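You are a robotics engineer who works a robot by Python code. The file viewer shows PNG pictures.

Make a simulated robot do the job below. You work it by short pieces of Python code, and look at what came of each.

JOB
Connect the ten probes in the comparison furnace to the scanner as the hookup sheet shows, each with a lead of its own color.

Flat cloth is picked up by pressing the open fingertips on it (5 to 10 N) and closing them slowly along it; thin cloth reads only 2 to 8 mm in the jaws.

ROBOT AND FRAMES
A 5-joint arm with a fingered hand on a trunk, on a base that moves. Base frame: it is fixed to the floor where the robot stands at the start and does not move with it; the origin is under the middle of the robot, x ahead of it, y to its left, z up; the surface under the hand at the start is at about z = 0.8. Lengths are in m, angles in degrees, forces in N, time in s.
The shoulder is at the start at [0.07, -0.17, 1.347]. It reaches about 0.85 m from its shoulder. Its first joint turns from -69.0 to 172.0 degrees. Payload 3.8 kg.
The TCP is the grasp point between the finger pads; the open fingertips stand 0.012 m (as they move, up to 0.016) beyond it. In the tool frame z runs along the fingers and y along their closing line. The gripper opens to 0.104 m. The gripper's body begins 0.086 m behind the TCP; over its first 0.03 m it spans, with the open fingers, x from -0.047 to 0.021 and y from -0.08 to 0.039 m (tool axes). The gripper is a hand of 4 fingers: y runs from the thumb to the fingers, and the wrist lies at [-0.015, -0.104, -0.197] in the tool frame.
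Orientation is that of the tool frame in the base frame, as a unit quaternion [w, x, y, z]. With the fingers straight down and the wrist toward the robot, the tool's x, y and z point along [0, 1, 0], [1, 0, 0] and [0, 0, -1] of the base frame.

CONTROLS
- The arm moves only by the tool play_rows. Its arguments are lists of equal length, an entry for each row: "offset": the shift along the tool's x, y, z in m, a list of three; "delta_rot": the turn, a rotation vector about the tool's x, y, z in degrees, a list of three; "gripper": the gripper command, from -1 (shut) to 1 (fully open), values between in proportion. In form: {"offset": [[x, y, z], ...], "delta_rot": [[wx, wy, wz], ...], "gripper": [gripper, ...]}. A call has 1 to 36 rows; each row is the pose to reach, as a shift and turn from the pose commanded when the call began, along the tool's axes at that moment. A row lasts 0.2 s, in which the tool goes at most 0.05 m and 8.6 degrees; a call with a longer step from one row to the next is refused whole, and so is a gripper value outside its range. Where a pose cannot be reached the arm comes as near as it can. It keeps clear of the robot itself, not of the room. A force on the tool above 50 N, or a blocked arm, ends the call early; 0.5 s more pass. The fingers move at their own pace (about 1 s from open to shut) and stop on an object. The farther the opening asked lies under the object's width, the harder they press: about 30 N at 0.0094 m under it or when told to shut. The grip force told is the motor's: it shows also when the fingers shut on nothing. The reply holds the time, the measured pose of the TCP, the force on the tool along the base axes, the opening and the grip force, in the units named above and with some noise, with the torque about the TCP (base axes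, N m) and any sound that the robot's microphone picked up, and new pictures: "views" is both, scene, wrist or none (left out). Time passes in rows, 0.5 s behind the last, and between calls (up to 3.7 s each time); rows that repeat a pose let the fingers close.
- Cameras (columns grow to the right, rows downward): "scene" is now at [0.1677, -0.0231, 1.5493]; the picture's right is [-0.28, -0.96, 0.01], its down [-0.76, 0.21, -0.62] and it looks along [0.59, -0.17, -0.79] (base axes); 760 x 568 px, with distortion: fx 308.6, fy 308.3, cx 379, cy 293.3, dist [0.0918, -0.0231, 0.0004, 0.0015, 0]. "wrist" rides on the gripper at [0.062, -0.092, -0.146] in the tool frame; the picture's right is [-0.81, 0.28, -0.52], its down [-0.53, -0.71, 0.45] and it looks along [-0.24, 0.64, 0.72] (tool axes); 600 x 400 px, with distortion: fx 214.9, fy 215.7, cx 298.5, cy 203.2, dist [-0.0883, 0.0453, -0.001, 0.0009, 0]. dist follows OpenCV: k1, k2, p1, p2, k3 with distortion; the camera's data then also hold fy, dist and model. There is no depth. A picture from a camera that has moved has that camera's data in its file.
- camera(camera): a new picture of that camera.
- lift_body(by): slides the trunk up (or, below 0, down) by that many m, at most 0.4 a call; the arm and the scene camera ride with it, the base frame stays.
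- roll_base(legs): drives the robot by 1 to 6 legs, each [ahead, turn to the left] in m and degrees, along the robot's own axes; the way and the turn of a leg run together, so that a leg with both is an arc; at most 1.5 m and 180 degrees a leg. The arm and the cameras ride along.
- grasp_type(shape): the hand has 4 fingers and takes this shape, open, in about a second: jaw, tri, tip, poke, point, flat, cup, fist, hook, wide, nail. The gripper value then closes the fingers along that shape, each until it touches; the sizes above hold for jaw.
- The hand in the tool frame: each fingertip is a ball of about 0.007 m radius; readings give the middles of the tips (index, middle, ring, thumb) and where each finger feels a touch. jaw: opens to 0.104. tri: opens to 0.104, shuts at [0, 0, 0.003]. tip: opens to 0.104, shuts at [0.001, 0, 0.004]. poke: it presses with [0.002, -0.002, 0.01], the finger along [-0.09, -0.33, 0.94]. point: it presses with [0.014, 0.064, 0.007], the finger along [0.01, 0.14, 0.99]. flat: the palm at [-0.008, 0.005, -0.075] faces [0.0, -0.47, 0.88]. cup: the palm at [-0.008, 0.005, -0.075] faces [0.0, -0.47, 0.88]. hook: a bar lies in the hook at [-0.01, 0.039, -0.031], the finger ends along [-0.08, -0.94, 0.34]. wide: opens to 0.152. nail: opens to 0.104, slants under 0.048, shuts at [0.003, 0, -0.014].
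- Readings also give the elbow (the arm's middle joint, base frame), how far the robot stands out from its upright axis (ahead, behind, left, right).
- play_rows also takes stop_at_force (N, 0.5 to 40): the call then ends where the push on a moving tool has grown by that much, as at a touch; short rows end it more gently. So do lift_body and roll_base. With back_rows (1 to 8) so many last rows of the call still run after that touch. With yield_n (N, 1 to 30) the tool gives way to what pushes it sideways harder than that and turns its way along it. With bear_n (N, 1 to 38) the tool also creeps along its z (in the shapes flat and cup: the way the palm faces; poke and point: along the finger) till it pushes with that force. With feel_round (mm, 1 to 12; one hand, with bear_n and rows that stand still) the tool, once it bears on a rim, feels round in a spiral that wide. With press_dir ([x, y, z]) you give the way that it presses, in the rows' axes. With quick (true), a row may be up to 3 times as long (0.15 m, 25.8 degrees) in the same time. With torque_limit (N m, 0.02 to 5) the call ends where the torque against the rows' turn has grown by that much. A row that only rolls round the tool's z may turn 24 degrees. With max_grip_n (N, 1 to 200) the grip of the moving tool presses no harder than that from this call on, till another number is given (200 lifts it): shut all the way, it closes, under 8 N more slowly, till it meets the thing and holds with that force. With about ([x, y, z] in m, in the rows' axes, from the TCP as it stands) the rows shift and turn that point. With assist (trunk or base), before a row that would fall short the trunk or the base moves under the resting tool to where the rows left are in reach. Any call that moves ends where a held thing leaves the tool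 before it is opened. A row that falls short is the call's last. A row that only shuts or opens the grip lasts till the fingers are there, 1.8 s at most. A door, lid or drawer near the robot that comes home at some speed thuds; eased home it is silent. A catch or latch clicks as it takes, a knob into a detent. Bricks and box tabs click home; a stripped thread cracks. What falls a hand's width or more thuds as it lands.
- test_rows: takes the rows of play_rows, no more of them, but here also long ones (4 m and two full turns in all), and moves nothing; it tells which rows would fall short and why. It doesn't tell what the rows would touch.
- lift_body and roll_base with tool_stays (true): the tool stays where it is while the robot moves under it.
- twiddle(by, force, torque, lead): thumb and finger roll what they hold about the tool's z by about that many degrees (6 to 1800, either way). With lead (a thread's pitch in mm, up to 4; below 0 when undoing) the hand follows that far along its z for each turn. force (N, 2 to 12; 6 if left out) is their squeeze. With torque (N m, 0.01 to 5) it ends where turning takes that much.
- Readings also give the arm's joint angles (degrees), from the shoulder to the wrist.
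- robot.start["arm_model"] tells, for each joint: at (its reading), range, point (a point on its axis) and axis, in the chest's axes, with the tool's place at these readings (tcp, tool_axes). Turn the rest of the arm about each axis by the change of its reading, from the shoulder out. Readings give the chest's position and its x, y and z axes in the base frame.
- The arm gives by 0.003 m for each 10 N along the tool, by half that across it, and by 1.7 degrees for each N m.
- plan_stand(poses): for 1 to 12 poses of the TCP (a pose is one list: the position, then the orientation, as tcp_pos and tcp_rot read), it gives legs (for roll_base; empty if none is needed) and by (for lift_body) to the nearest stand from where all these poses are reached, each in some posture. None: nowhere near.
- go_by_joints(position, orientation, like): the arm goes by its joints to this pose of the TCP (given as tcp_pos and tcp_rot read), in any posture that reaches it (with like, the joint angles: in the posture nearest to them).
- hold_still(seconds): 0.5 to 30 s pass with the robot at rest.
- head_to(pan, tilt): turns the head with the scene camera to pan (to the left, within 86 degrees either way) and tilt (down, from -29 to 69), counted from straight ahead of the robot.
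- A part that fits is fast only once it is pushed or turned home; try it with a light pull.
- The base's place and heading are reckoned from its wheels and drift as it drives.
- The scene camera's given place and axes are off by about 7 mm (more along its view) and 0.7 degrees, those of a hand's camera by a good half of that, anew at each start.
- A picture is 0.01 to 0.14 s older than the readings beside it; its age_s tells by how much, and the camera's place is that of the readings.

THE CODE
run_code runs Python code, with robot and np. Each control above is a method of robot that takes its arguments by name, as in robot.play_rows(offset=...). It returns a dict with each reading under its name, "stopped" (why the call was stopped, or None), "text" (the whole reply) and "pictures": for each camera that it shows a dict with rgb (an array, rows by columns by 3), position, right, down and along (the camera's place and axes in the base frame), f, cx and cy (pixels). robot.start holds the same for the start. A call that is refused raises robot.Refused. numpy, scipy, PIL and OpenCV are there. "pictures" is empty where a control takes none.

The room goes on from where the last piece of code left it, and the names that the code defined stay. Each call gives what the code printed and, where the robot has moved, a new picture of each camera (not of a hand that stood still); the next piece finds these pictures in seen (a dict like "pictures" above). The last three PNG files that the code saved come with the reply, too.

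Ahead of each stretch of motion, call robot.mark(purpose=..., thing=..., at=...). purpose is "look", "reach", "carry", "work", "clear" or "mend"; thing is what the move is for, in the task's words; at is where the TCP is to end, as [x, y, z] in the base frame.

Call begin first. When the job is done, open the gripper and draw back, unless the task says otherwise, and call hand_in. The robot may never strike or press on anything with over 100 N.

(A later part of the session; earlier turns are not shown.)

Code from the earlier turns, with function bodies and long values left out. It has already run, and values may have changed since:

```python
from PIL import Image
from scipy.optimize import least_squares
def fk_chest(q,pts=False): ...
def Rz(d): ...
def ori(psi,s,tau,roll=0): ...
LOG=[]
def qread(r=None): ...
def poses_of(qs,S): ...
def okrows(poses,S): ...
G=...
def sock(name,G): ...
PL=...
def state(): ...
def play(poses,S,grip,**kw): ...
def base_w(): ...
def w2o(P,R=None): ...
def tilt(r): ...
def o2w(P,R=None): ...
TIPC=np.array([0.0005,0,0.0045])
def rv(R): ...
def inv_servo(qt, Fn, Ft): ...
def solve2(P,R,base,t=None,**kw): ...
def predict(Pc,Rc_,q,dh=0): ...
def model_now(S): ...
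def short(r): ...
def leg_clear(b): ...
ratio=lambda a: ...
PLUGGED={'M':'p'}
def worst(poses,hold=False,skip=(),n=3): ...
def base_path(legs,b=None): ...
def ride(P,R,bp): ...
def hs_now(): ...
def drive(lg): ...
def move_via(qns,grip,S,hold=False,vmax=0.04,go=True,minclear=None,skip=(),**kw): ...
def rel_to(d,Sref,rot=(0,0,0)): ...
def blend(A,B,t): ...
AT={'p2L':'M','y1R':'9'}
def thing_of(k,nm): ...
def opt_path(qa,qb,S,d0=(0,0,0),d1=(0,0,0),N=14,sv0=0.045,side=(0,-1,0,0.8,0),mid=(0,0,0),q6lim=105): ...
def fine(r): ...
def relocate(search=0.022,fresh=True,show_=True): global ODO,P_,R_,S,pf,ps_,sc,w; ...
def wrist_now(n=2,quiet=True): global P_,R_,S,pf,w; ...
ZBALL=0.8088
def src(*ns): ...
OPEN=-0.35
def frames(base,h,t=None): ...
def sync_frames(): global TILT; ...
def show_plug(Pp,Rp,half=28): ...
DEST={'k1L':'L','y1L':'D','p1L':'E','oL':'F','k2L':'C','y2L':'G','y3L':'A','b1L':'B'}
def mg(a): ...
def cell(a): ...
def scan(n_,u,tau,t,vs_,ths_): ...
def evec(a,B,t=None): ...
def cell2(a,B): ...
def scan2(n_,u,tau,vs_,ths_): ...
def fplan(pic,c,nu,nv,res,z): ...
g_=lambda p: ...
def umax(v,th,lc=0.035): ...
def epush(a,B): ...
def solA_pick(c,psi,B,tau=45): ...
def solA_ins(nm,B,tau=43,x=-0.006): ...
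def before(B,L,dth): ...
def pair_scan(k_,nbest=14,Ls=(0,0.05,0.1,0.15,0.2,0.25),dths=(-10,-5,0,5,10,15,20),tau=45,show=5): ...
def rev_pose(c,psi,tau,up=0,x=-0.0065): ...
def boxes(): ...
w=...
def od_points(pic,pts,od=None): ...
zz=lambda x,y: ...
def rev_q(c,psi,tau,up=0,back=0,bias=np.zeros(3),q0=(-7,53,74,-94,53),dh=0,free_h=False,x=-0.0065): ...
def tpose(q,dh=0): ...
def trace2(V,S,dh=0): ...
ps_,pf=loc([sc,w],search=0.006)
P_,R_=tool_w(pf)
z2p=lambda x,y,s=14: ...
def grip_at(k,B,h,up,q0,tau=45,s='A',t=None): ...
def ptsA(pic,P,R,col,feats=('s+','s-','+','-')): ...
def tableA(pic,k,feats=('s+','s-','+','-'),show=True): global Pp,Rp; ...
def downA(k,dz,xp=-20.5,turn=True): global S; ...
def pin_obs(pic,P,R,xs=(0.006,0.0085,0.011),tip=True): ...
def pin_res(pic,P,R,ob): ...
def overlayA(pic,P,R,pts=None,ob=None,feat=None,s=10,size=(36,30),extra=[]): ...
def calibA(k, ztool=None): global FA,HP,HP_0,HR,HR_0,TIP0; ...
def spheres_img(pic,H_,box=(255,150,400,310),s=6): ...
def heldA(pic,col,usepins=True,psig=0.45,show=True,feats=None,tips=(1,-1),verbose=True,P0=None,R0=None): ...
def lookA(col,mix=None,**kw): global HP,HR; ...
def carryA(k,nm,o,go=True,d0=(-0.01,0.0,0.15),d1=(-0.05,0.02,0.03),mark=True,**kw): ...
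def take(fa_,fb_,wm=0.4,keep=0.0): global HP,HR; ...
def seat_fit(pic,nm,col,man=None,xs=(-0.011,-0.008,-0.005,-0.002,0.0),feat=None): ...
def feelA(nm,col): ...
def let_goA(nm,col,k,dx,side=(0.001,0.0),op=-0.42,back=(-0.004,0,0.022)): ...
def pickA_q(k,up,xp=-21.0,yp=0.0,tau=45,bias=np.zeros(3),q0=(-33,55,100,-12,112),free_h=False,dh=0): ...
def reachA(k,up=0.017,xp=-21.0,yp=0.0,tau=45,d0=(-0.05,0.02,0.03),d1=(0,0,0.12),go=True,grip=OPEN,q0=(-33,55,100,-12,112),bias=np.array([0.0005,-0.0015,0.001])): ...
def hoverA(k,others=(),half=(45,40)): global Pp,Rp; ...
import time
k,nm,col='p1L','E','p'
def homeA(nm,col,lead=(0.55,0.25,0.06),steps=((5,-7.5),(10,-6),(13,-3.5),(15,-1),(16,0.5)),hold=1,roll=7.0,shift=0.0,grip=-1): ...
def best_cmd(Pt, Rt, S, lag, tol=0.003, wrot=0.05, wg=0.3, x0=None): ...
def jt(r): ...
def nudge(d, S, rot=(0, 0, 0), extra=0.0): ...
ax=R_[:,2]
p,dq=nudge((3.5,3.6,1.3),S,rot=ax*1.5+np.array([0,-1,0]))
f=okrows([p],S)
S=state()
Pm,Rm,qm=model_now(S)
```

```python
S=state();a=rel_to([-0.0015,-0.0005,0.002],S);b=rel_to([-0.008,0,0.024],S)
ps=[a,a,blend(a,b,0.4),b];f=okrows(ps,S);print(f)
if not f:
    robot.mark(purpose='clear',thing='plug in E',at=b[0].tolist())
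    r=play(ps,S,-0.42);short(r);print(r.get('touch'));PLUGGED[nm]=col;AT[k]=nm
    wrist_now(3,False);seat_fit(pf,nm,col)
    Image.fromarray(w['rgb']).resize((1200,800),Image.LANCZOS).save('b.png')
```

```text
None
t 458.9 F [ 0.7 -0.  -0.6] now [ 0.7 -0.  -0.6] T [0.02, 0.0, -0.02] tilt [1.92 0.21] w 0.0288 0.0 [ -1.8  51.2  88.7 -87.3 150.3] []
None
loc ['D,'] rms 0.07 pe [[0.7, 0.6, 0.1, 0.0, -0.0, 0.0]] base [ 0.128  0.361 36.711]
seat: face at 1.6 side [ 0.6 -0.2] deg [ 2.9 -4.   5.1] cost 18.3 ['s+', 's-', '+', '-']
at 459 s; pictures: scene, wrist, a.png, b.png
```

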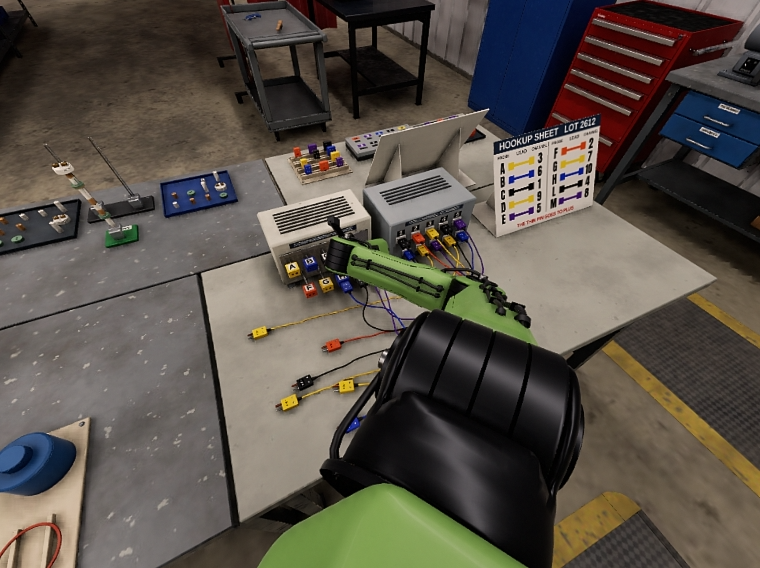

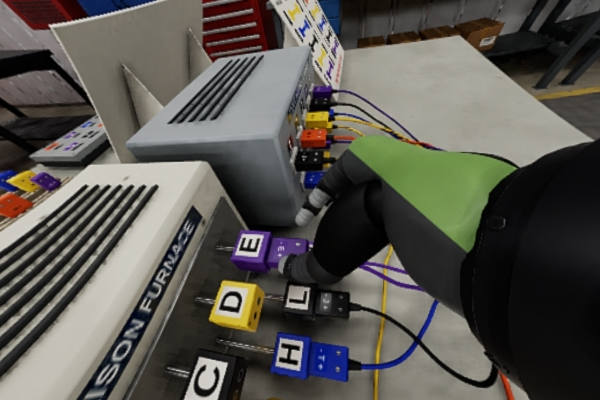

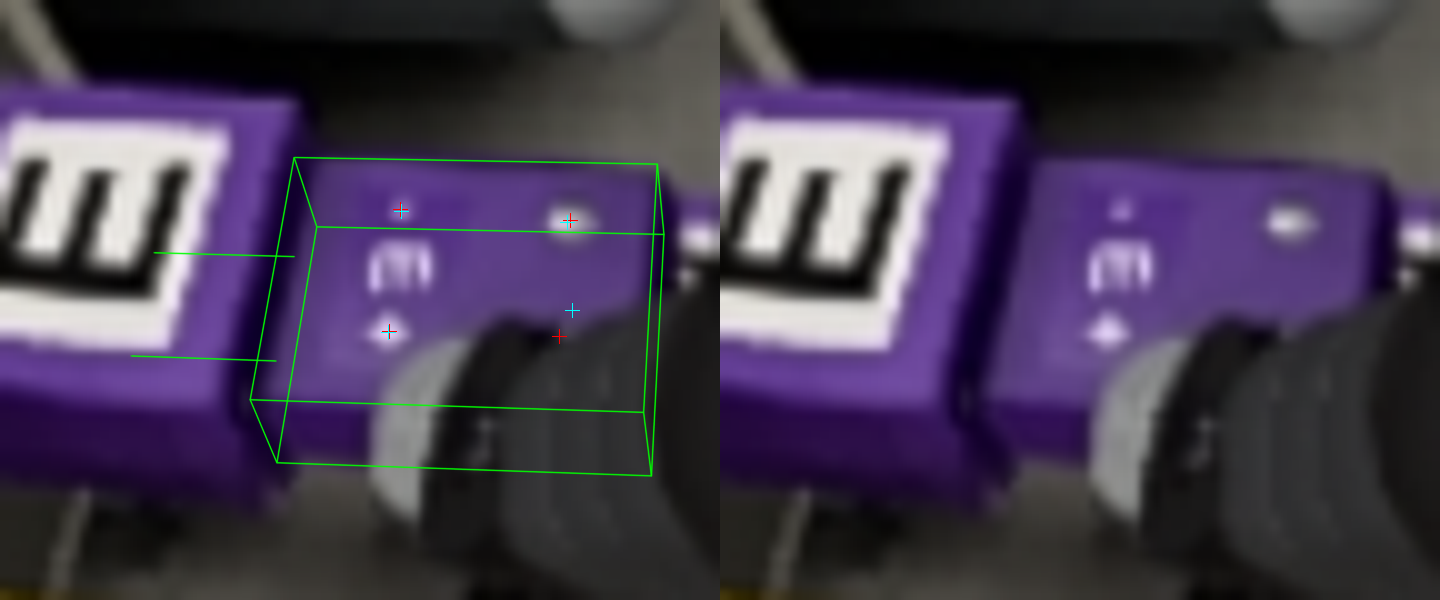

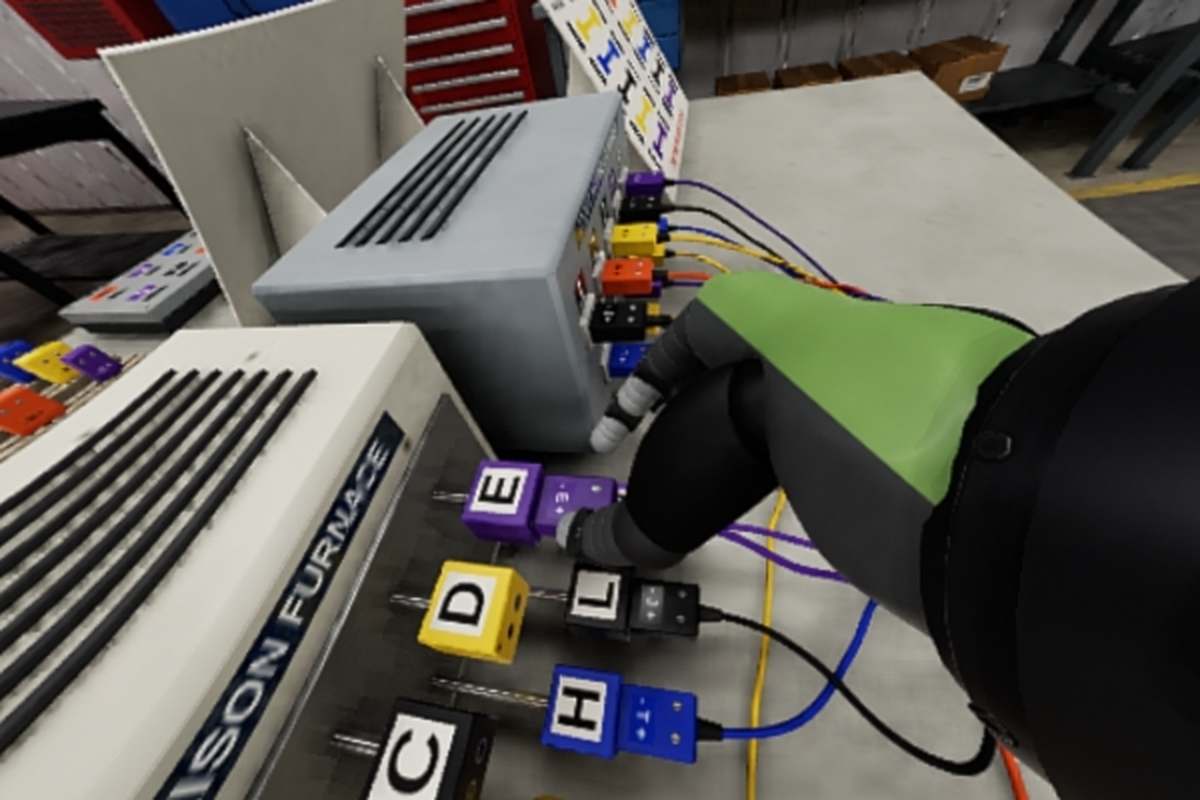

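```python
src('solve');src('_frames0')
t0=time.time();b=base_w();print(b,hs_now())
for tau in (33,38,43,48):
    for a in solA_ins('D',(0.13,0.359,40.5),tau): print(tau,'h %.3f e %.0f/%.0f m %.0f'%(a['h'],a['ep']*1e3,epush(a,(0.13,0.359,40.5)),mg(a)),a['q'].round(),a['dq'].round(1),evec(a,(0.13,0.359,40.5)).round(1))
print(time.time()-t0);import os;print(os.cpu_count())
```

```text
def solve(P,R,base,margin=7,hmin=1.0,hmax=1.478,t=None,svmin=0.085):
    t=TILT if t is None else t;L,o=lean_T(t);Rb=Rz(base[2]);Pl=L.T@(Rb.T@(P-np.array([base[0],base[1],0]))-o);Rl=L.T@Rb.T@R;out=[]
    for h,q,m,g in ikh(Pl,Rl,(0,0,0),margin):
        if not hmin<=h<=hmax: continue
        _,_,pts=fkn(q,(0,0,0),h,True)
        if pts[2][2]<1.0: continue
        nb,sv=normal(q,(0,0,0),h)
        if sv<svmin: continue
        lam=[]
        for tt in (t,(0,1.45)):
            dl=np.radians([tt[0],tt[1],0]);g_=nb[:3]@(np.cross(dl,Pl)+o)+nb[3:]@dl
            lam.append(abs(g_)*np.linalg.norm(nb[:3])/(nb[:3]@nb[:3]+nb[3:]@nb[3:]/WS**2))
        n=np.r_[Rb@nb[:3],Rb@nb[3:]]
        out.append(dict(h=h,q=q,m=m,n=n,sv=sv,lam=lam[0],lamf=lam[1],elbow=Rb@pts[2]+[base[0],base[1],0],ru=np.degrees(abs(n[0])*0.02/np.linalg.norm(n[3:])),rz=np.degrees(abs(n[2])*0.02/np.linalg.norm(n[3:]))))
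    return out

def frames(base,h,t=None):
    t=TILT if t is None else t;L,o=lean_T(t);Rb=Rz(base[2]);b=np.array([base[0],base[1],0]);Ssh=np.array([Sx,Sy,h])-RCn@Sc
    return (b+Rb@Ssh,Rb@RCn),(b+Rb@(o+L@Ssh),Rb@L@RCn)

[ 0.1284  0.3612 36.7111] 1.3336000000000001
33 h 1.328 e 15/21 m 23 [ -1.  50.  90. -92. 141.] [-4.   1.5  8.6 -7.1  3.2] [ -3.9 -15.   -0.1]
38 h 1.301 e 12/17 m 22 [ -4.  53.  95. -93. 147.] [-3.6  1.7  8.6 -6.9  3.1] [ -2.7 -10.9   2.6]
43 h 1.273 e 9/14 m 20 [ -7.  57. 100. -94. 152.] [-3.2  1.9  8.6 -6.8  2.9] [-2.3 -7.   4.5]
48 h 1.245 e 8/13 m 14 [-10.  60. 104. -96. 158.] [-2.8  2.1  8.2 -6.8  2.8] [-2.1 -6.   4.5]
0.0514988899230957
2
at 459 s; pictures: none, as the robot has not moved
```

```python
REST=['y1L','oL','y2L','k2L','b1L','y3L']
# refresh the orange plug (nudged by the thumb) later; first the tables
def ins_at(nm_,B,tau,yaw=-3,x=-0.004):
    O_,Rs_=sock(nm_,G);Rt=ori(yaw,'A',tau);ct=O_+np.array([x-0.022,0,0.0024]);return solve2(ct-Rt@TIPC,Rt,np.array(B,float),margin=3,hmax=1.47)
def pick_at(k_,B,tau,yaw=-3):
    u,v,psi=PL[k_];R=ori(psi+yaw,'A',tau);ct=np.array([u,v,ZBALL])+Rz(psi)[:,0]*(0.0175-0.022);return solve2(ct-R@TIPC,R,np.array(B,float),margin=3,hmax=1.47)
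def epush2(a,B): return np.linalg.norm(evec(a,B)+[-10,-7,-6])
STANDS=[(round(u,3),round(v,3),th) for v in np.arange(0.25,0.581,0.025) for th in np.arange(20,70.1,2.5) for um in [umax(v,th)] if um is not None for u in (um,um-0.03,um-0.06)]
print(len(STANDS));TAUS=(34,38,42,46)
TI={};t0=time.time()
def fill(k_):
    for B in STANDS:
        for tau in TAUS:
            a=[a for a in ins_at(DEST[k_],B,tau) if mg(a)>6]
            if a:
                a=min(a,key=lambda a:epush2(a,B));a['epush']=epush2(a,B);a['mg']=mg(a)
                if a['epush']<25: TI[k_,B,tau]=a
fill('y1L');print(len(TI),time.time()-t0)
```

```text
882
224 12.61156678199768
at 459 s; pictures: none, as the robot has not moved
```

```python
for k_ in REST[1:]: fill(k_)
print(len(TI),time.time()-t0)
```

```text
1572 81.26974749565125
at 459 s; pictures: none, as the robot has not moved
```

```python
t0=time.time();SAME={}
for (k_,B,tau),a in TI.items():
    for p_ in pick_at(k_,B,tau):
        if p_['ep']<0.022 and mg(p_)>5: SAME.setdefault(k_,[]).append((max(0,a['epush']-21)*2+max(0,12-a['mg'])*0.7+max(0,p_['ep']*1e3-17)+max(0,10-mg(p_))*0.5+abs(p_['h']-a['h'])*30+max(0,0.2-ratio(p_))*40,B,tau,p_,a))
def showp(c_,B,tau,p_,a): print('  %.1f'%c_,B,tau,'pick h %.2f e %.0f m %.0f r %.2f'%(p_['h'],p_['ep']*1e3,mg(p_),ratio(p_)),p_['q'].round(),'| ins h %.2f e %.0f/%.0f m %.0f'%(a['h'],a['ep']*1e3,a['epush'],a['mg']),a['q'].round())
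for k_ in REST:
    print(k_,sum(1 for x in TI if x[0]==k_),len(SAME.get(k_,[])))
    for x in sorted(SAME.get(k_,[]),key=lambda x:x[0])[:6]: showp(*x)
print(time.time()-t0)
```

```text
y1L 224 52
  10.2 (np.float64(0.13), np.float64(0.375), np.float64(42.5)) 42 pick h 1.09 e 2 m 9 r 0.12 [-38. 105. 112. -29. 163.] | ins h 1.32 e 10/21 m 15 [-10.  55.  93. -90. 157.]
  10.5 (np.float64(0.135), np.float64(0.35), np.float64(45.0)) 42 pick h 1.10 e 1 m 8 r 0.13 [-38. 104. 114. -32. 164.] | ins h 1.32 e 10/20 m 12 [-12.  55.  94. -92. 160.]
  11.1 (np.float64(0.175), np.float64(0.25), np.float64(50.0)) 34 pick h 1.14 e 14 m 7 r 0.67 [ -59.  136.  117.  -49. -162.] | ins h 1.32 e 12/20 m 6 [  -7.   48.  101. -109.  155.]
  11.2 (np.float64(0.095), np.float64(0.425), np.float64(37.5)) 46 pick h 1.05 e 6 m 7 r 0.11 [-33. 107. 104. -14. 165.] | ins h 1.26 e 9/21 m 22 [ -2.  58.  90. -86. 150.]
  11.2 (np.float64(0.125), np.float64(0.475), np.float64(30.0)) 46 pick h 1.02 e 4 m 6 r 0.12 [-31. 112. 108. -11. 166.] | ins h 1.23 e 9/20 m 28 [  1.  58.  95. -87. 143.]
  11.2 (np.float64(0.125), np.float64(0.4), np.float64(40.0)) 46 pick h 1.08 e 3 m 13 r 0.07 [-34. 100. 111. -23. 159.] | ins h 1.28 e 7/18 m 13 [-11.  59.  96. -89. 159.]
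oL 275 0
y2L 294 118
  3.5 (np.float64(0.12), np.float64(0.575), np.float64(30.0)) 42 pick h 1.36 e 13 m 25 r 0.35 [-40.  44.  92.   3.  95.] | ins h 1.24 e 10/21 m 24 [ -8.  56.  92. -80. 148.]
  3.5 (np.float64(0.12), np.float64(0.575), np.float64(27.5)) 42 pick h 1.33 e 9 m 24 r 0.28 [-42.  48.  99.  -2.  98.] | ins h 1.21 e 9/20 m 30 [ -3.  55.  95. -84. 142.]
  3.7 (np.float64(0.12), np.float64(0.525), np.float64(32.5)) 38 pick h 1.37 e 12 m 27 r 0.48 [-38.  38.  98.  -8.  88.] | ins h 1.24 e 10/21 m 26 [ -5.  53.  94. -89. 144.]
  3.8 (np.float64(0.09), np.float64(0.55), np.float64(30.0)) 42 pick h 1.32 e 9 m 26 r 0.29 [-39.  50. 100.  -6. 101.] | ins h 1.19 e 9/20 m 28 [  2.  55.  92. -87. 139.]
  3.9 (np.float64(0.12), np.float64(0.55), np.float64(30.0)) 42 pick h 1.35 e 10 m 25 r 0.35 [-40.  43.  98.  -3.  95.] | ins h 1.22 e 8/19 m 26 [ -5.  56.  97. -87. 146.]
  4.0 (np.float64(0.12), np.float64(0.55), np.float64(32.5)) 42 pick h 1.38 e 14 m 27 r 0.43 [-38.  39.  89.   3.  92.] | ins h 1.25 e 9/20 m 21 [-10.  57.  93. -83. 151.]
k2L 248 140
  2.9 (np.float64(0.125), np.float64(0.5), np.float64(35.0)) 46 pick h 1.37 e 15 m 28 r 0.35 [-38.  43.  85.  10.  98.] | ins h 1.27 e 9/20 m 19 [ -7.  59.  94. -85. 153.]
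  2.9 (np.float64(0.12), np.float64(0.525), np.float64(30.0)) 46 pick h 1.32 e 12 m 26 r 0.24 [-40.  52.  94.   6. 104.] | ins h 1.22 e 9/21 m 28 [  3.  57.  95. -87. 142.]
  3.1 (np.float64(0.12), np.float64(0.5), np.float64(32.5)) 46 pick h 1.33 e 12 m 27 r 0.29 [-39.  48.  93.   5. 101.] | ins h 1.23 e 8/20 m 26 [ -0.  58.  96. -89. 146.]
  3.1 (np.float64(0.095), np.float64(0.475), np.float64(37.5)) 46 pick h 1.36 e 16 m 30 r 0.36 [-35.  44.  85.   8. 100.] | ins h 1.26 e 9/21 m 22 [ -2.  58.  90. -86. 150.]
  3.1 (np.float64(0.125), np.float64(0.45), np.float64(37.5)) 42 pick h 1.38 e 14 m 29 r 0.46 [-36.  38.  91.  -1.  92.] | ins h 1.27 e 9/21 m 22 [ -3.  56.  95. -93. 148.]
  3.3 (np.float64(0.125), np.float64(0.475), np.float64(37.5)) 46 pick h 1.39 e 16 m 30 r 0.42 [-36.  39.  82.  10.  95.] | ins h 1.28 e 8/19 m 16 [ -9.  59.  95. -87. 156.]
b1L 270 31
  8.3 (np.float64(0.125), np.float64(0.5), np.float64(35.0)) 46 pick h 1.45 e 18 m 25 r 0.47 [-41.  29.  62.  36.  84.] | ins h 1.20 e 9/20 m 16 [  2.  58. 103. -99. 145.]
  8.4 (np.float64(0.12), np.float64(0.525), np.float64(32.5)) 46 pick h 1.43 e 18 m 23 r 0.40 [-43.  34.  66.  35.  87.] | ins h 1.19 e 9/20 m 18 [  5.  58. 101. -97. 141.]
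  8.6 (np.float64(0.12), np.float64(0.55), np.float64(30.0)) 46 pick h 1.41 e 19 m 21 r 0.36 [-45.  38.  68.  35.  89.] | ins h 1.18 e 9/21 m 20 [  8.  57. 100. -95. 137.]
  8.6 (np.float64(0.12), np.float64(0.525), np.float64(32.5)) 42 pick h 1.44 e 19 m 23 r 0.43 [-43.  33.  67.  30.  84.] | ins h 1.21 e 10/21 m 18 [  7.  55.  98. -97. 137.]
  8.8 (np.float64(0.125), np.float64(0.5), np.float64(35.0)) 42 pick h 1.46 e 19 m 25 r 0.51 [-40.  29.  63.  32.  81.] | ins h 1.22 e 9/20 m 17 [  4.  55.  99. -98. 141.]
  9.2 (np.float64(0.12), np.float64(0.55), np.float64(32.5)) 46 pick h 1.43 e 20 m 23 r 0.38 [-43.  35.  61.  39.  88.] | ins h 1.23 e 8/20 m 26 [ -0.  58.  96. -89. 146.]
y3L 261 0
4.989734172821045
at 459 s; pictures: none, as the robot has not moved
```

```python
PST=[(round(u,3),round(v,3),th) for v in np.arange(0.2,0.581,0.025) for th in np.arange(20,65.1,2.5) for um in [umax(v,th)] if um is not None for u in um-np.arange(0,0.19,0.03)]
print(len(PST));TP={};t0=time.time()
def fillp(k_):
    for B in PST:
        for tau in TAUS:
            a=[a for a in pick_at(k_,B,tau) if a['ep']<0.021 and mg(a)>6 and a['q'][4]>0]
            if a:
                a=min(a,key=lambda a:a['ep']);TP[k_,B,tau]=dict(h=a['h'],q=a['q'],qn=a['qn'],ep=a['ep'],mg=mg(a),r=ratio(a))
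for k_ in REST[:3]: fillp(k_);print(k_,len(TP),time.time()-t0)
```

```text
2128
y1L 1187 32.46167540550232
oL 3512 72.43517136573792
y2L 5354 100.77988815307617
at 459 s; pictures: none, as the robot has not moved
```

```python
t0=time.time()
for k_ in REST[3:]: fillp(k_);print(k_,len(TP),time.time()-t0)
for i,l in enumerate(LOG[1:],1):
    a_=LOG[i-1]['robot x, y, heading'];b_=l['robot x, y, heading']
    if np.abs(np.array(a_)-b_).max()>0.006:
        d_=Rz(a_[2])[:2,:2].T@(np.array(b_[:2])-a_[:2])
        if np.linalg.norm(d_)>0.006 or abs(b_[2]-a_[2])>0.8: print(i,'dt %.1f'%(l['clock']-LOG[i-1]['clock']),d_.round(3),round(b_[2]-a_[2],1),'tilt',tilt(LOG[i-1]).round(1),'->',tilt(l).round(1))
```

```text
k2L 7893 40.42739152908325
b1L 10044 69.96884202957153
y3L 11623 98.79715251922607
4 dt 5.9 [0.164 0.254] 37.9 tilt [0.  1.4] -> [2.2 0. ]
15 dt 2.7 [ 0.045 -0.014] -15.1 tilt [2.2 0. ] -> [ 2.2 -0. ]
29 dt 7.2 [-0.421 -0.53 ] 32.0 tilt [2.2 0. ] -> [2.2 0. ]
37 dt 1.6 [-0.001  0.   ] -19.6 tilt [2.2 0. ] -> [2.2 0. ]
53 dt 3.6 [-0.272 -0.042] 42.8 tilt [2.2 0. ] -> [2.2 0. ]
60 dt 3.9 [ 0.278 -0.178] -36.7 tilt [ 2.2 -0. ] -> [2.2 0.1]
78 dt 3.6 [-0.255 -0.003] 31.3 tilt [2.3 0. ] -> [ 2.3 -0. ]
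83 dt 3.6 [ 0.289 -0.14 ] -31.1 tilt [ 2.2 -0. ] -> [ 2.2 -0.1]
91 dt 4.0 [-0.471 -0.079] 28.7 tilt [2.2 0. ] -> [2.2 0. ]
97 dt 4.7 [ 0.28  -0.173] -33.1 tilt [ 2.2 -0. ] -> [2.2 0. ]
106 dt 3.7 [-0.002 -0.002] 66.0 tilt [2.2 0. ] -> [2.2 0. ]
114 dt 3.2 [ 0.309 -0.155] -52.2 tilt [2.2 0. ] -> [2.2 0. ]
123 dt 3.2 [-0.373 -0.063] 10.5 tilt [2.3 0. ] -> [2.2 0.1]
132 dt 3.8 [ 0.154 -0.065] -24.6 tilt [2.2 0. ] -> [2.3 0. ]
144 dt 0.7 [0.001 0.006] -2.8 tilt [2.2 0. ] -> [ 2.3 -0.1]
155 dt 1.7 [0.001 0.002] 13.1 tilt [2.2 0. ] -> [2.2 0. ]
167 dt 2.2 [-0.005  0.002] -19.2 tilt [ 2.2 -0. ] -> [2.2 0. ]
173 dt 1.8 [-0.113  0.   ] -3.9 tilt [2.2 0. ] -> [0.2 1.3]
182 dt 1.8 [0.068 0.   ] 3.4 tilt [0.3 1.3] -> [1.5 0.5]
190 dt 2.3 [0.036 0.017] 24.3 tilt [1.5 0.5] -> [ 2.2 -0. ]
192 dt 1.4 [-0.001 -0.007] 4.7 tilt [2.3 0. ] -> [2.2 0. ]
203 dt 6.3 [0.622 0.199] -4.4 tilt [2.3 0. ] -> [ 2.2 -0. ]
212 dt 2.0 [-0.    -0.005] -24.9 tilt [2.2 0. ] -> [ 2.2 -0. ]
226 dt 1.4 [0.001 0.004] -4.0 tilt [2.3 0. ] -> [1.9 0.2]
at 459 s; pictures: none, as the robot has not moved
```

```python
import itertools
def tcost(A,B,hold=False):
    A=np.asarray(A,float)[:,None,:];B=np.asarray(B,float)[None,:,:];d=B[...,:2]-A[...,:2];L=np.hypot(d[...,0],d[...,1]);ph=np.degrees(np.arctan2(d[...,1],d[...,0]))
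    wr=lambda x:(x+180)%360-180
    tf=np.abs(wr(ph-A[...,2]))+np.abs(wr(B[...,2]-ph));tb=np.abs(wr(ph+180-A[...,2]))+np.abs(wr(B[...,2]-ph-180));dth=np.abs(B[...,2]-A[...,2])
    lat=L*np.abs(np.sin(np.radians(ph-(A[...,2]+B[...,2])/2)));T=np.where(lat<0.012,dth,np.minimum(tf,tb))
    c=np.where((L<0.012)&(dth<1.3),0,1.8+8*L+0.05*T+1.0*(lat>=0.012))
    if hold: c=c*1.4+np.clip(T-25,0,None)*0.2
    dh=np.abs(B[...,3]-A[...,3]);return c+np.where(dh>0.012,0.7+10*dh,0)
NP={k_:[(B,tau,a) for (kk,B,tau),a in TP.items() if kk==k_] for k_ in REST};NI={k_:[(B,tau,a) for (kk,B,tau),a in TI.items() if kk==k_] for k_ in REST}
XP={k_:np.array([list(B)+[a['h'],tau] for B,tau,a in NP[k_]]) for k_ in REST};XI={k_:np.array([list(B)+[a['h'],tau] for B,tau,a in NI[k_]]) for k_ in REST}
CP={k_:np.array([max(0,a['ep']*1e3-16)*0.8+max(0,10-a['mg'])*0.5+max(0,0.2-a['r'])*30+abs(tau-43)*0.08 for B,tau,a in NP[k_]]) for k_ in REST}
CI={k_:np.array([max(0,a['epush']-19.5)*0.8+max(0,14-a['mg'])*0.6 for B,tau,a in NI[k_]]) for k_ in REST}
PI={k_:tcost(XP[k_],XI[k_],True)+1e3*(XP[k_][:,None,4]!=XI[k_][None,:,4]) for k_ in REST}
def route(order,start):
    X=np.array([start]);c=np.zeros(1);bk=[]
    for k_ in order:
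        M=c[:,None]+tcost(X,XP[k_]);i1=M.argmin(0);c=M.min(0)+CP[k_];M=c[:,None]+PI[k_];i2=M.argmin(0);c=M.min(0)+CI[k_];X=XI[k_];bk.append((i1,i2))
    j=c.argmin();tot=c[j];out=[]
    for k_,(i1,i2) in zip(order[::-1],bk[::-1]): i=i2[j];out.append((k_,NP[k_][i],NI[k_][j]));j=i1[i]
    return tot,out[::-1]
res=[]
for o_ in itertools.permutations(REST[1:]):
    ix=o_.index
    if ix('y2L')<min(ix('k2L'),ix('b1L'),ix('y3L')) and ix('oL')<min(ix('b1L'),ix('y3L')): res.append(route(('y1L',)+o_,list(base_w())+[hs_now(),0]))
res.sort(key=lambda x:x[0])
def showr(tot,out):
    print('total %.1f'%tot)
    for k_,(B,tau,p_),(B2,_,a) in out: print('  ',k_,tau,np.round(B,3),'h %.2f e %.0f m %.0f r %.2f'%(p_['h'],p_['ep']*1e3,p_['mg'],p_['r']),p_['q'].round(),'->',np.round(B2,3),'h %.2f e %.0f/%.0f m %.0f'%(a['h'],a['ep']*1e3,a['epush'],a['mg']),a['q'].round())
for x in res[:5]: showr(*x)
```

```text
total 45.6
   y1L 42 [ 0.135  0.375 52.5  ] h 1.26 e 14 m 36 r 0.33 [-29.  60.  95. -21. 124.] -> [ 0.105  0.35  42.5  ] h 1.27 e 9/20 m 20 [ -2.  55.  93. -95. 150.]
   oL 38 [ 0.025  0.3   45.   ] h 1.26 e 13 m 31 r 0.27 [-33.  65.  98. -22. 124.] -> [ 0.075  0.375 52.5  ] h 1.27 e 8/19 m 16 [ -4.  51.  89. -99. 156.]
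   y2L 38 [ 0.095  0.4   37.5  ] h 1.27 e 7 m 23 r 0.59 [-33.  37. 121. -38.  90.] -> [ 0.125  0.425 42.5  ] h 1.26 e 9/18 m 17 [-11.  52.  99. -97. 155.]
   b1L 42 [ 0.08  0.4  25.  ] h 1.27 e 4 m 19 r 0.21 [-47.  46. 121. -16.  91.] -> [ 0.1    0.425 45.   ] h 1.27 e 8/20 m 18 [ -2.  55.  93. -97. 152.]
   k2L 46 [ 0.09   0.425 35.   ] h 1.28 e 6 m 29 r 0.26 [-37.  51. 106. -11. 106.] -> [ 0.095  0.425 42.5  ] h 1.27 e 8/19 m 16 [ -6.  58.  91. -90. 156.]
   y3L 42 [ 0.045  0.4   27.5  ] h 1.27 e 4 m 29 r 0.29 [-36.  52. 111. -22. 106.] -> [ 0.065  0.425 50.   ] h 1.26 e 8/20 m 17 [  4.  55.  87. -98. 150.]
total 45.7
   y1L 42 [ 0.135  0.375 52.5  ] h 1.26 e 14 m 36 r 0.33 [-29.  60.  95. -21. 124.] -> [ 0.105  0.35  42.5  ] h 1.27 e 9/20 m 20 [ -2.  55.  93. -95. 150.]
   oL 38 [ 0.025  0.3   45.   ] h 1.26 e 13 m 31 r 0.27 [-33.  65.  98. -22. 124.] -> [ 0.075  0.375 52.5  ] h 1.27 e 8/19 m 16 [ -4.  51.  89. -99. 156.]
   y2L 38 [ 0.095  0.4   37.5  ] h 1.27 e 7 m 23 r 0.59 [-33.  37. 121. -38.  90.] -> [ 0.1  0.4 45. ] h 1.26 e 8/19 m 18 [ -7.  52.  95. -97. 154.]
   y3L 42 [ 0.08  0.4  25.  ] h 1.27 e 2 m 27 r 0.30 [-38.  49. 116. -23. 102.] -> [ 0.07  0.4  52.5 ] h 1.27 e 8/20 m 16 [  2.  55.  87. -99. 153.]
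   k2L 46 [ 0.065  0.4   37.5  ] h 1.27 e 6 m 31 r 0.26 [-35.  54. 106. -14. 110.] -> [ 0.07  0.4  45.  ] h 1.26 e 8/20 m 18 [ -2.  58.  87. -90. 154.]
   b1L 42 [ 0.08  0.4  25.  ] h 1.27 e 4 m 19 r 0.21 [-47.  46. 121. -16.  91.] -> [ 0.1  0.4 47.5] h 1.28 e 8/20 m 17 [ -3.  55.  93. -98. 154.]
total 45.9
   y1L 42 [ 0.135  0.375 52.5  ] h 1.26 e 14 m 36 r 0.33 [-29.  60.  95. -21. 124.] -> [ 0.105  0.35  42.5  ] h 1.27 e 9/20 m 20 [ -2.  55.  93. -95. 150.]
   oL 38 [ 0.025  0.3   45.   ] h 1.26 e 13 m 31 r 0.27 [-33.  65.  98. -22. 124.] -> [ 0.075  0.375 52.5  ] h 1.27 e 8/19 m 16 [ -4.  51.  89. -99. 156.]
   y2L 38 [ 0.095  0.4   37.5  ] h 1.27 e 7 m 23 r 0.59 [-33.  37. 121. -38.  90.] -> [ 0.1  0.4 45. ] h 1.26 e 8/19 m 18 [ -7.  52.  95. -97. 154.]
   y3L 42 [ 0.08  0.4  25.  ] h 1.27 e 2 m 27 r 0.30 [-38.  49. 116. -23. 102.] -> [ 0.07  0.4  52.5 ] h 1.27 e 8/20 m 16 [  2.  55.  87. -99. 153.]
   b1L 42 [ 0.08  0.4  25.  ] h 1.27 e 4 m 19 r 0.21 [-47.  46. 121. -16.  91.] -> [ 0.1  0.4 47.5] h 1.28 e 8/20 m 17 [ -3.  55.  93. -98. 154.]
   k2L 46 [ 0.065  0.375 40.   ] h 1.28 e 8 m 32 r 0.34 [-33.  49. 105. -15. 107.] -> [ 0.075  0.375 47.5  ] h 1.28 e 7/19 m 15 [ -4.  58.  88. -92. 157.]
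total 46.0
   y1L 42 [ 0.135  0.375 52.5  ] h 1.26 e 14 m 36 r 0.33 [-29.  60.  95. -21. 124.] -> [ 0.105  0.35  42.5  ] h 1.27 e 9/20 m 20 [ -2.  55.  93. -95. 150.]
   oL 38 [ 0.025  0.3   45.   ] h 1.26 e 13 m 31 r 0.27 [-33.  65.  98. -22. 124.] -> [ 0.075  0.375 52.5  ] h 1.27 e 8/19 m 16 [ -4.  51.  89. -99. 156.]
   y2L 38 [ 0.095  0.4   37.5  ] h 1.27 e 7 m 23 r 0.59 [-33.  37. 121. -38.  90.] -> [ 0.1  0.4 45. ] h 1.26 e 8/19 m 18 [ -7.  52.  95. -97. 154.]
   k2L 42 [ 0.065  0.375 40.   ] h 1.27 e 5 m 30 r 0.31 [-34.  53. 110. -23. 109.] -> [ 0.125  0.425 40.   ] h 1.28 e 9/20 m 20 [ -5.  55.  96. -95. 151.]
   b1L 42 [ 0.08  0.4  25.  ] h 1.27 e 4 m 19 r 0.21 [-47.  46. 121. -16.  91.] -> [ 0.1    0.425 45.   ] h 1.27 e 8/20 m 18 [ -2.  55.  93. -97. 152.]
   y3L 42 [ 0.1    0.425 22.5  ] h 1.28 e 2 m 26 r 0.28 [-40.  49. 114. -19. 100.] -> [ 0.095  0.425 50.   ] h 1.28 e 8/20 m 16 [ -2.  55.  91. -99. 155.]
total 46.0
   y1L 42 [ 0.135  0.375 52.5  ] h 1.26 e 14 m 36 r 0.33 [-29.  60.  95. -21. 124.] -> [ 0.105  0.35  42.5  ] h 1.27 e 9/20 m 20 [ -2.  55.  93. -95. 150.]
   oL 38 [ 0.025  0.3   45.   ] h 1.26 e 13 m 31 r 0.27 [-33.  65.  98. -22. 124.] -> [ 0.075  0.375 52.5  ] h 1.27 e 8/19 m 16 [ -4.  51.  89. -99. 156.]
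   y2L 38 [ 0.095  0.4   37.5  ] h 1.27 e 7 m 23 r 0.59 [-33.  37. 121. -38.  90.] -> [ 0.125  0.425 42.5  ] h 1.26 e 9/18 m 17 [-11.  52.  99. -97. 155.]
   b1L 42 [ 0.08  0.4  25.  ] h 1.27 e 4 m 19 r 0.21 [-47.  46. 121. -16.  91.] -> [ 0.1    0.425 45.   ] h 1.27 e 8/20 m 18 [ -2.  55.  93. -97. 152.]
   y3L 42 [ 0.1    0.425 22.5  ] h 1.28 e 2 m 26 r 0.28 [-40.  49. 114. -19. 100.] -> [ 0.095  0.425 50.   ] h 1.28 e 8/20 m 16 [ -2.  55.  91. -99. 155.]
   k2L 46 [ 0.09   0.425 35.   ] h 1.28 e 6 m 29 r 0.26 [-37.  51. 106. -11. 106.] -> [ 0.095  0.425 42.5  ] h 1.27 e 8/19 m 16 [ -6.  58.  91. -90. 156.]
at 459 s; pictures: none, as the robot has not moved
```

```python
def spot(k_,uv,taus=(34,38,42,46),ths=np.arange(10,66,2.5),lc=0.03,show=0):
    out=[]
    ths=[th for th in ths if leg_clear(np.array([uv[0],uv[1],th]))>=lc]
    for tau in taus:
        I=[];Pk=[]
        for th in ths:
            B=(uv[0],uv[1],th)
            if th>=27:
                for a in ins_at(DEST[k_],B,tau):
                    a['epush']=epush2(a,B);a['mg']=mg(a)
                    if a['epush']<24 and a['mg']>6: I.append((th,a))
            for a in pick_at(k_,B,tau):
                if a['ep']<0.021 and mg(a)>6: Pk.append((th,a))
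        for t1,p_ in Pk:
            for t2,a in I:
                dh=abs(p_['h']-a['h']);c_=max(0,a['epush']-19.5)*0.8+max(0,14-a['mg'])*0.6+max(0,p_['ep']*1e3-16)*0.8+max(0,10-mg(p_))*0.5+max(0,0.2-ratio(p_))*30+abs(tau-43)*0.08+(0.7+10*dh)*(dh>0.012)+(2.5+0.1*abs(t1-t2))*(t1!=t2)+abs(p_['h']-1.27)*5
                out.append((c_,(t1,t2),tau,p_,a))
    out.sort(key=lambda x:x[0])
    for x in out[:show]: showp(*x)
    return out
t0=time.time();SP={}
for uv in [(0.128,0.361),(0.10,0.36),(0.07,0.36),(0.04,0.36),(0.10,0.39),(0.07,0.39),(0.04,0.39),(0.10,0.42),(0.07,0.42),(0.04,0.42),(0.07,0.33),(0.04,0.33)]:
    row=[]
    for k_ in REST:
        o_=spot(k_,uv,taus=(38,42,46));SP[k_,uv]=o_[:5];row.append('%s %.1f %s'%(k_,o_[0][0],tuple(map(float,o_[0][1]))) if o_ else k_+' -')
    print(uv,' | '.join(row))
print(time.time()-t0)
```

```text
(0.128, 0.361) y1L 5.0 (52.5, 40.0) | oL 9.2 (32.5, 52.5) | y2L 9.7 (37.5, 47.5) | k2L 4.1 (37.5, 45.0) | b1L 7.6 (27.5, 50.0) | y3L 9.9 (25.0, 55.0)
(0.1, 0.36) y1L 4.6 (52.5, 40.0) | oL 7.4 (35.0, 52.5) | y2L 9.6 (40.0, 47.5) | k2L 4.2 (40.0, 47.5) | b1L 6.2 (30.0, 52.5) | y3L 8.6 (27.5, 55.0)
(0.07, 0.36) y1L 6.3 (55.0, 42.5) | oL 6.6 (37.5, 55.0) | y2L 7.8 (40.0, 50.0) | k2L 4.2 (40.0, 45.0) | b1L 5.8 (27.5, 50.0) | y3L 7.2 (27.5, 55.0)
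(0.04, 0.36) y1L 9.9 (55.0, 42.5) | oL 5.2 (37.5, 55.0) | y2L 4.5 (42.5, 50.0) | k2L 3.7 (40.0, 47.5) | b1L 5.5 (30.0, 52.5) | y3L 6.5 (30.0, 57.5)
(0.1, 0.39) y1L 5.3 (52.5, 40.0) | oL 6.2 (32.5, 50.0) | y2L 5.2 (37.5, 45.0) | k2L 3.7 (42.5, 42.5) | b1L 4.8 (25.0, 47.5) | y3L 6.8 (25.0, 52.5)
(0.07, 0.39) y1L 7.5 (52.5, 40.0) | oL 5.5 (37.5, 50.0) | y2L 4.9 (37.5, 45.0) | k2L 3.0 (42.5, 42.5) | b1L 5.8 (25.0, 50.0) | y3L 6.7 (27.5, 52.5)
(0.04, 0.39) y1L 10.3 (47.5, 40.0) | oL 5.0 (37.5, 52.5) | y2L 3.6 (40.0, 47.5) | k2L 4.2 (37.5, 45.0) | b1L 6.0 (27.5, 50.0) | y3L 5.5 (27.5, 55.0)
(0.1, 0.42) y1L 6.4 (50.0, 35.0) | oL 5.4 (32.5, 47.5) | y2L 4.4 (35.0, 42.5) | k2L 2.9 (40.0, 40.0) | b1L 5.3 (22.5, 45.0) | y3L 5.3 (22.5, 50.0)
(0.07, 0.42) y1L 9.6 (50.0, 37.5) | oL 5.3 (35.0, 47.5) | y2L 4.5 (37.5, 45.0) | k2L 2.7 (40.0, 40.0) | b1L 6.0 (25.0, 47.5) | y3L 5.6 (22.5, 50.0)
(0.04, 0.42) y1L 11.0 (45.0, 37.5) | oL 5.1 (35.0, 50.0) | y2L 3.7 (37.5, 45.0) | k2L 3.6 (42.5, 42.5) | b1L 6.2 (27.5, 47.5) | y3L 5.6 (25.0, 52.5)
(0.07, 0.33) y1L 5.8 (57.5, 45.0) | oL 6.1 (40.0, 57.5) | y2L 9.7 (40.0, 52.5) | k2L 4.5 (42.5, 50.0) | b1L 5.5 (32.5, 55.0) | y3L 7.9 (30.0, 60.0)
(0.04, 0.33) y1L 9.4 (60.0, 45.0) | oL 5.1 (40.0, 57.5) | y2L 4.5 (45.0, 52.5) | k2L 3.7 (42.5, 50.0) | b1L 4.8 (32.5, 55.0) | y3L 5.4 (32.5, 60.0)
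37.01156044006348
at 459 s; pictures: none, as the robot has not moved
```

```python
for uv in [(0.065,0.31),(0.05,0.30),(0.03,0.29),(0.04,0.315),(0.02,0.31),(0.01,0.275)]:
    row=[]
    for k_ in REST[1:]:
        o_=spot(k_,uv,taus=(38,42,46),ths=np.arange(20,71,2.5));SP[k_,uv]=o_[:5];row.append('%s %.1f %s'%(k_,o_[0][0],tuple(map(float,o_[0][1]))) if o_ else k_+' -')
    print(uv,' | '.join(row))
for k_ in REST[1:]: print(k_,end=' ');showp(*SP[k_,(0.04,0.315)][0])
b=base_w();_=spot('y1L',b[:2],taus=(38,40,42,44,46),ths=np.arange(35,60,1.25),show=12)
```

```text
(0.065, 0.31) oL 7.6 (42.5, 57.5) | y2L 10.2 (42.5, 52.5) | k2L 4.4 (45.0, 52.5) | b1L 6.5 (32.5, 55.0) | y3L 9.6 (32.5, 60.0)
(0.05, 0.3) oL 6.4 (42.5, 60.0) | y2L 9.6 (42.5, 55.0) | k2L 4.5 (45.0, 52.5) | b1L 5.8 (35.0, 57.5) | y3L 7.9 (32.5, 62.5)
(0.03, 0.29) oL 4.5 (45.0, 60.0) | y2L 8.2 (45.0, 57.5) | k2L 4.5 (47.5, 55.0) | b1L 5.5 (35.0, 57.5) | y3L 5.9 (35.0, 65.0)
(0.04, 0.315) oL 5.3 (42.5, 57.5) | y2L 3.6 (47.5, 52.5) | k2L 4.2 (45.0, 50.0) | b1L 5.3 (32.5, 55.0) | y3L 7.0 (32.5, 60.0)
(0.02, 0.31) oL 4.7 (42.5, 60.0) | y2L 3.5 (47.5, 55.0) | k2L 3.8 (45.0, 52.5) | b1L 4.8 (35.0, 57.5) | y3L 6.4 (35.0, 62.5)
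(0.01, 0.275) oL 4.5 (47.5, 62.5) | y2L 3.6 (52.5, 57.5) | k2L 3.9 (47.5, 55.0) | b1L 5.3 (37.5, 62.5) | y3L 7.2 (37.5, 65.0)
oL   5.3 (np.float64(42.5), np.float64(57.5)) 38 pick h 1.26 e 11 m 31 r 0.25 [-34.  65. 100. -22. 124.] | ins h 1.25 e 7/19 m 14 [   3.   52.   83. -101.  154.]
y2L   3.6 (np.float64(47.5), np.float64(52.5)) 38 pick h 1.23 e 8 m 21 r 0.60 [-27.  45. 123. -50. 104.] | ins h 1.23 e 7/19 m 15 [   4.   52.   85. -100.  150.]
k2L   4.2 (np.float64(45.0), np.float64(50.0)) 42 pick h 1.23 e 3 m 29 r 0.30 [-32.  58. 115. -33. 117.] | ins h 1.21 e 5/18 m 14 [  12.   57.   85. -101.  143.]
b1L   5.3 (np.float64(32.5), np.float64(55.0)) 42 pick h 1.24 e 5 m 15 r 0.29 [-41.  43. 129. -33.  93.] | ins h 1.23 e 5/17 m 14 [  10.   57.   83. -101.  148.]
y3L   7.0 (np.float64(32.5), np.float64(60.0)) 42 pick h 1.23 e 2 m 22 r 0.41 [-32.  48. 122. -38. 105.] | ins h 1.25 e 6/17 m 13 [   9.   56.   80. -102.  152.]
  3.9 (np.float64(52.5), np.float64(41.25)) 46 pick h 1.26 e 15 m 39 r 0.34 [-26.  58.  93. -17. 123.] | ins h 1.26 e 7/18 m 15 [ -8.  58. 101. -97. 157.]
  4.0 (np.float64(52.5), np.float64(40.0)) 44 pick h 1.24 e 13 m 36 r 0.29 [-29.  63.  97. -21. 128.] | ins h 1.25 e 8/19 m 16 [ -4.  57. 101. -99. 152.]
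  4.0 (np.float64(53.75), np.float64(40.0)) 42 pick h 1.26 e 14 m 36 r 0.32 [-29.  62.  95. -22. 126.] | ins h 1.26 e 9/19 m 16 [ -3.  55.  99. -99. 150.]
  4.1 (np.float64(53.75), np.float64(42.5)) 44 pick h 1.28 e 16 m 39 r 0.38 [-26.  56.  90. -17. 121.] | ins h 1.29 e 8/18 m 14 [ -9.  57.  97. -94. 158.]
  4.2 (np.float64(53.75), np.float64(41.25)) 44 pick h 1.28 e 16 m 39 r 0.38 [-26.  56.  90. -17. 121.] | ins h 1.27 e 8/18 m 17 [ -7.  57.  99. -97. 155.]
  4.8 (np.float64(53.75), np.float64(41.25)) 42 pick h 1.26 e 14 m 36 r 0.32 [-29.  62.  95. -22. 126.] | ins h 1.28 e 9/19 m 19 [ -6.  55.  97. -96. 153.]
  4.8 (np.float64(52.5), np.float64(41.25)) 44 pick h 1.24 e 13 m 36 r 0.29 [-29.  63.  97. -21. 128.] | ins h 1.27 e 8/18 m 17 [ -7.  57.  99. -97. 155.]
  4.9 (np.float64(52.5), np.float64(42.5)) 44 pick h 1.24 e 13 m 36 r 0.29 [-29.  63.  97. -21. 128.] | ins h 1.29 e 8/18 m 14 [ -9.  57.  97. -94. 158.]
  4.9 (np.float64(51.25), np.float64(40.0)) 46 pick h 1.22 e 11 m 37 r 0.25 [-28.  65.  98. -21. 130.] | ins h 1.24 e 8/19 m 15 [  -5.   58.  103. -100.  154.]
  5.0 (np.float64(52.5), np.float64(40.0)) 46 pick h 1.26 e 15 m 39 r 0.34 [-26.  58.  93. -17. 123.] | ins h 1.24 e 8/19 m 15 [  -5.   58.  103. -100.  154.]
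  5.0 (np.float64(52.5), np.float64(38.75)) 42 pick h 1.22 e 10 m 33 r 0.23 [-31.  69. 100. -25. 132.] | ins h 1.24 e 9/20 m 13 [   0.   55.  101. -102.  146.]
  5.0 (np.float64(55.0), np.float64(40.0)) 40 pick h 1.27 e 16 m 36 r 0.36 [-29.  60.  93. -22. 124.] | ins h 1.27 e 10/20 m 17 [ -2.  54.  97. -98. 148.]
at 459 s; pictures: none, as the robot has not moved
```

```python
k,nm,col='y1L','D','y'
def hover_for(k_,B,tau,up=0.02,yaw=-3,xp=-22.0):
    # true and commanded joints for hovering over the plug from stand B, at the trunk height that suits the pick itself
    a=min(pick_at(k_,B,tau,yaw),key=lambda a:a['ep']);Fn,Ft=frames(np.array(B,float),a['h']);u,v,psi=PL[k_];R=ori(psi+yaw,'A',tau);ct=np.array([u,v,ZBALL+up])+Rz(psi)[:,0]*(0.0175+xp*1e-3)
    def f(q):
        p1,R1=fk_chest(q);P,R_1=Ft[0]+Ft[1]@p1,Ft[1]@R1;return np.r_[P+R_1@TIPC-ct,0.03*np.diag([1,0.4,1.5])@Rz(psi).T@rv(R_1@R.T)]
    q=least_squares(f,a['q']).x;qn,ep,er,dq=inv_servo(q,Fn,Ft);return dict(q=q,qn=qn,h=a['h'],ep=ep,pick=a)
def plan_go(k_,th,tau,d0=(-0.06,0.0,0.06),d1=(0,0.05,0),B=None,lg=None,**kw):
    global S
    S=state();b=base_w();B=(b[0],b[1],th) if B is None else B;o=hover_for(k_,B,tau,**kw);o['lg']=[[0.,float(th-b[2])]] if lg is None else lg;o['dh']=o['h']-hs_now()
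    print('hover q',o['q'].round(),'dh %.3f'%o['dh'],'e %.0f'%(o['ep']*1e3),o['lg'])
    o['V']=opt_path(S['q'],o['qn'],S,d0=d0,d1=d1,sv0=0.06);trace2(o['V'],S)
    P,R,_=predict(*poses_of([o['qn']],S)[0],o['qn']);P,R=o2w(P,R);rd=ride(P,R,base_path(o['lg']))
    print('swing',worst(rd),'sink',worst([(rd[-1][0]+[0,0,o['dh']*t],rd[-1][1]) for t in np.linspace(0,1,6)]),'end',(rd[-1][0]+[0,0,o['dh']]).round(3),'legs %.3f'%min(leg_clear(x) for x in base_path(o['lg'])))
    return o
o=plan_go(k,53.5,44)
```

```text
hover q [-29.  62.  96. -22. 127.] dh -0.063 e 14 [[0.0, 16.78892644234236]]
[ -0.  51.  83. -80. 146.] [0.857 0.082 0.935] z [ 0.66 -0.   -0.75] cam [0.81 0.17 1.09] e 12 r 0.45
[ -5.  54.  89. -80. 145.] [0.846 0.089 0.946] z [ 0.65  0.02 -0.76] cam [0.79 0.18 1.1 ] e 10 r 0.44
[-10.  56.  94. -78. 143.] [0.836 0.1   0.952] z [ 0.64  0.06 -0.77] cam [0.77 0.19 1.1 ] e 10 r 0.44
[-14.  58.  98. -76. 142.] [0.828 0.115 0.954] z [ 0.62  0.12 -0.78] cam [0.75 0.2  1.1 ] e 11 r 0.46
[-18.  59. 100. -71. 140.] [0.821 0.132 0.952] z [ 0.59  0.18 -0.79] cam [0.74 0.21 1.1 ] e 12 r 0.49
[-21.  60. 102. -66. 139.] [0.816 0.151 0.947] z [ 0.55  0.25 -0.79] cam [0.73 0.22 1.1 ] e 13 r 0.56
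[-23.  60. 102. -59. 137.] [0.813 0.172 0.941] z [ 0.51  0.33 -0.79] cam [0.72 0.23 1.09] e 14 r 0.64
[-25.  61. 102. -52. 136.] [0.811 0.193 0.932] z [ 0.46  0.41 -0.79] cam [0.71 0.23 1.09] e 15 r 0.68
[-26.  61. 101. -44. 135.] [0.81  0.21  0.922] z [ 0.42  0.48 -0.77] cam [0.71 0.23 1.08] e 15 r 0.62
[-27.  61.  99. -37. 133.] [0.807 0.221 0.912] z [ 0.38  0.53 -0.76] cam [0.7  0.23 1.07] e 15 r 0.51
[-28.  61.  96. -29. 132.] [0.804 0.226 0.903] z [ 0.33  0.58 -0.74] cam [0.7  0.22 1.06] e 15 r 0.41
[-29.  62.  93. -22. 131.] [0.802 0.224 0.897] z [ 0.29  0.61 -0.73] cam [0.7  0.21 1.05] e 15 r 0.33
[-30.  63.  91. -17. 130.] [0.801 0.219 0.893] z [ 0.26  0.63 -0.73] cam [0.69 0.2  1.05] e 16 r 0.29
[-30.  64.  90. -15. 130.] [0.801 0.216 0.892] z [ 0.25  0.63 -0.73] cam [0.69 0.2  1.04] e 16 r 0.27
[('plugE', 16, 0, 0), ('probeE', 30, 3, 0), ('probeD', 30, 3, 0)]
swing [('probeA', 30, 1, 4), ('probeF', 30, 0, 2), ('probeG', 33, 0, 1)] sink [('table', 19, 0, 5), ('probeF', 51, 10, 5), ('probeA', 55, 10, 3)] end [0.814 0.413 0.831] legs 0.037
at 459 s; pictures: scene, wrist
```

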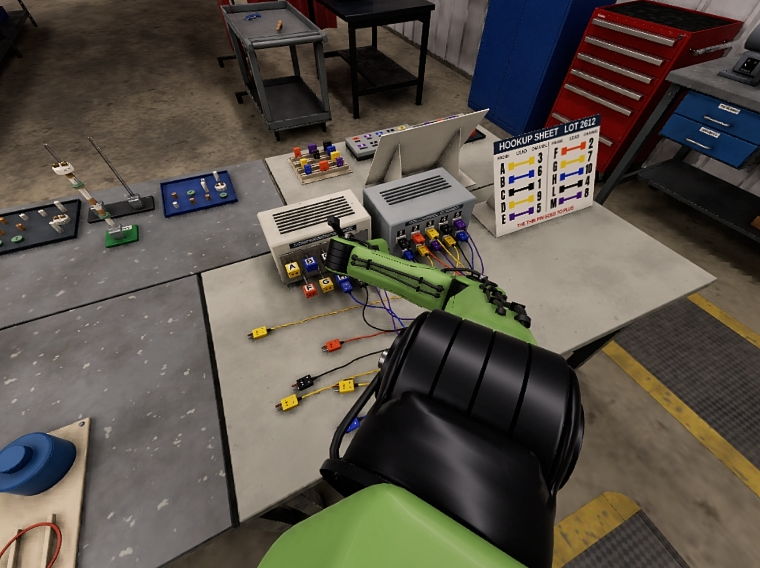

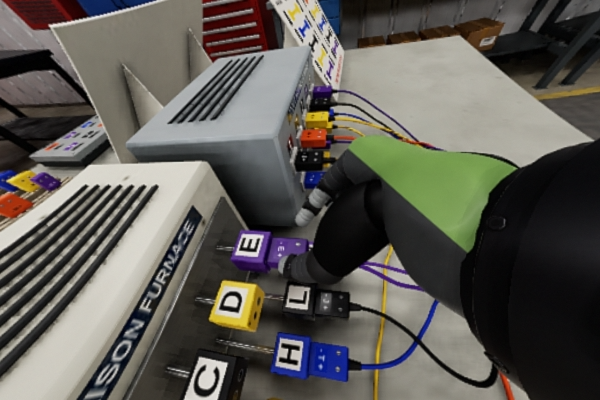

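```python
def go_pick(k_,o):
    u,v,psi=PL[k_];robot.mark(purpose='reach',thing=thing_of(k_,DEST[k_]),at=w2o(np.array([u,v,0.811])).tolist())
    r=move_via(o['V'],OPEN,S,go=True,minclear=8)
    if not fine(r): return False
    if o['lg']:
        r=drive(o['lg'])
        if r['stopped']: return False
    relocate();sync_frames();return True
print(thing_of(k,nm));go_pick(k,o)
```

```text
push the yellow plug into probe D
path rows 14 offset [12, 10, 10, 11, 12, 13, 14, 15, 15, 15, 15, 15, 16, 16] min ratio 0.27 centres [-0.0, -0.0] clear [('plugE', 16, 0, 0), ('probeE', 30, 3, 0), ('probeD', 30, 3, 0)] 
t 462.0 F [ 0.1 -0.6 -0.4] now [ 0.1 -0.6 -0.4] T [0.0, -0.02, -0.01] tilt [1.93 0.21] w 0.0303 0.0 [-28.7  62.   95.6 -22.2 126.8] []
drove [[0.0, 16.789]] None tilt [2.25 0.02] F [ 0.2  0.  -0.2]
loc: too few
tool [0.8135 0.4079 0.8997] model-seen [-0.1 -2.1 -1. ] hs 1.334 base off wheels [0. 0. 0.]
frame offsets [[0.4, -2.3, 0.1], [-0.9, 1.1, 3.2]]
at 464 s; pictures: scene, wrist, b.png
```

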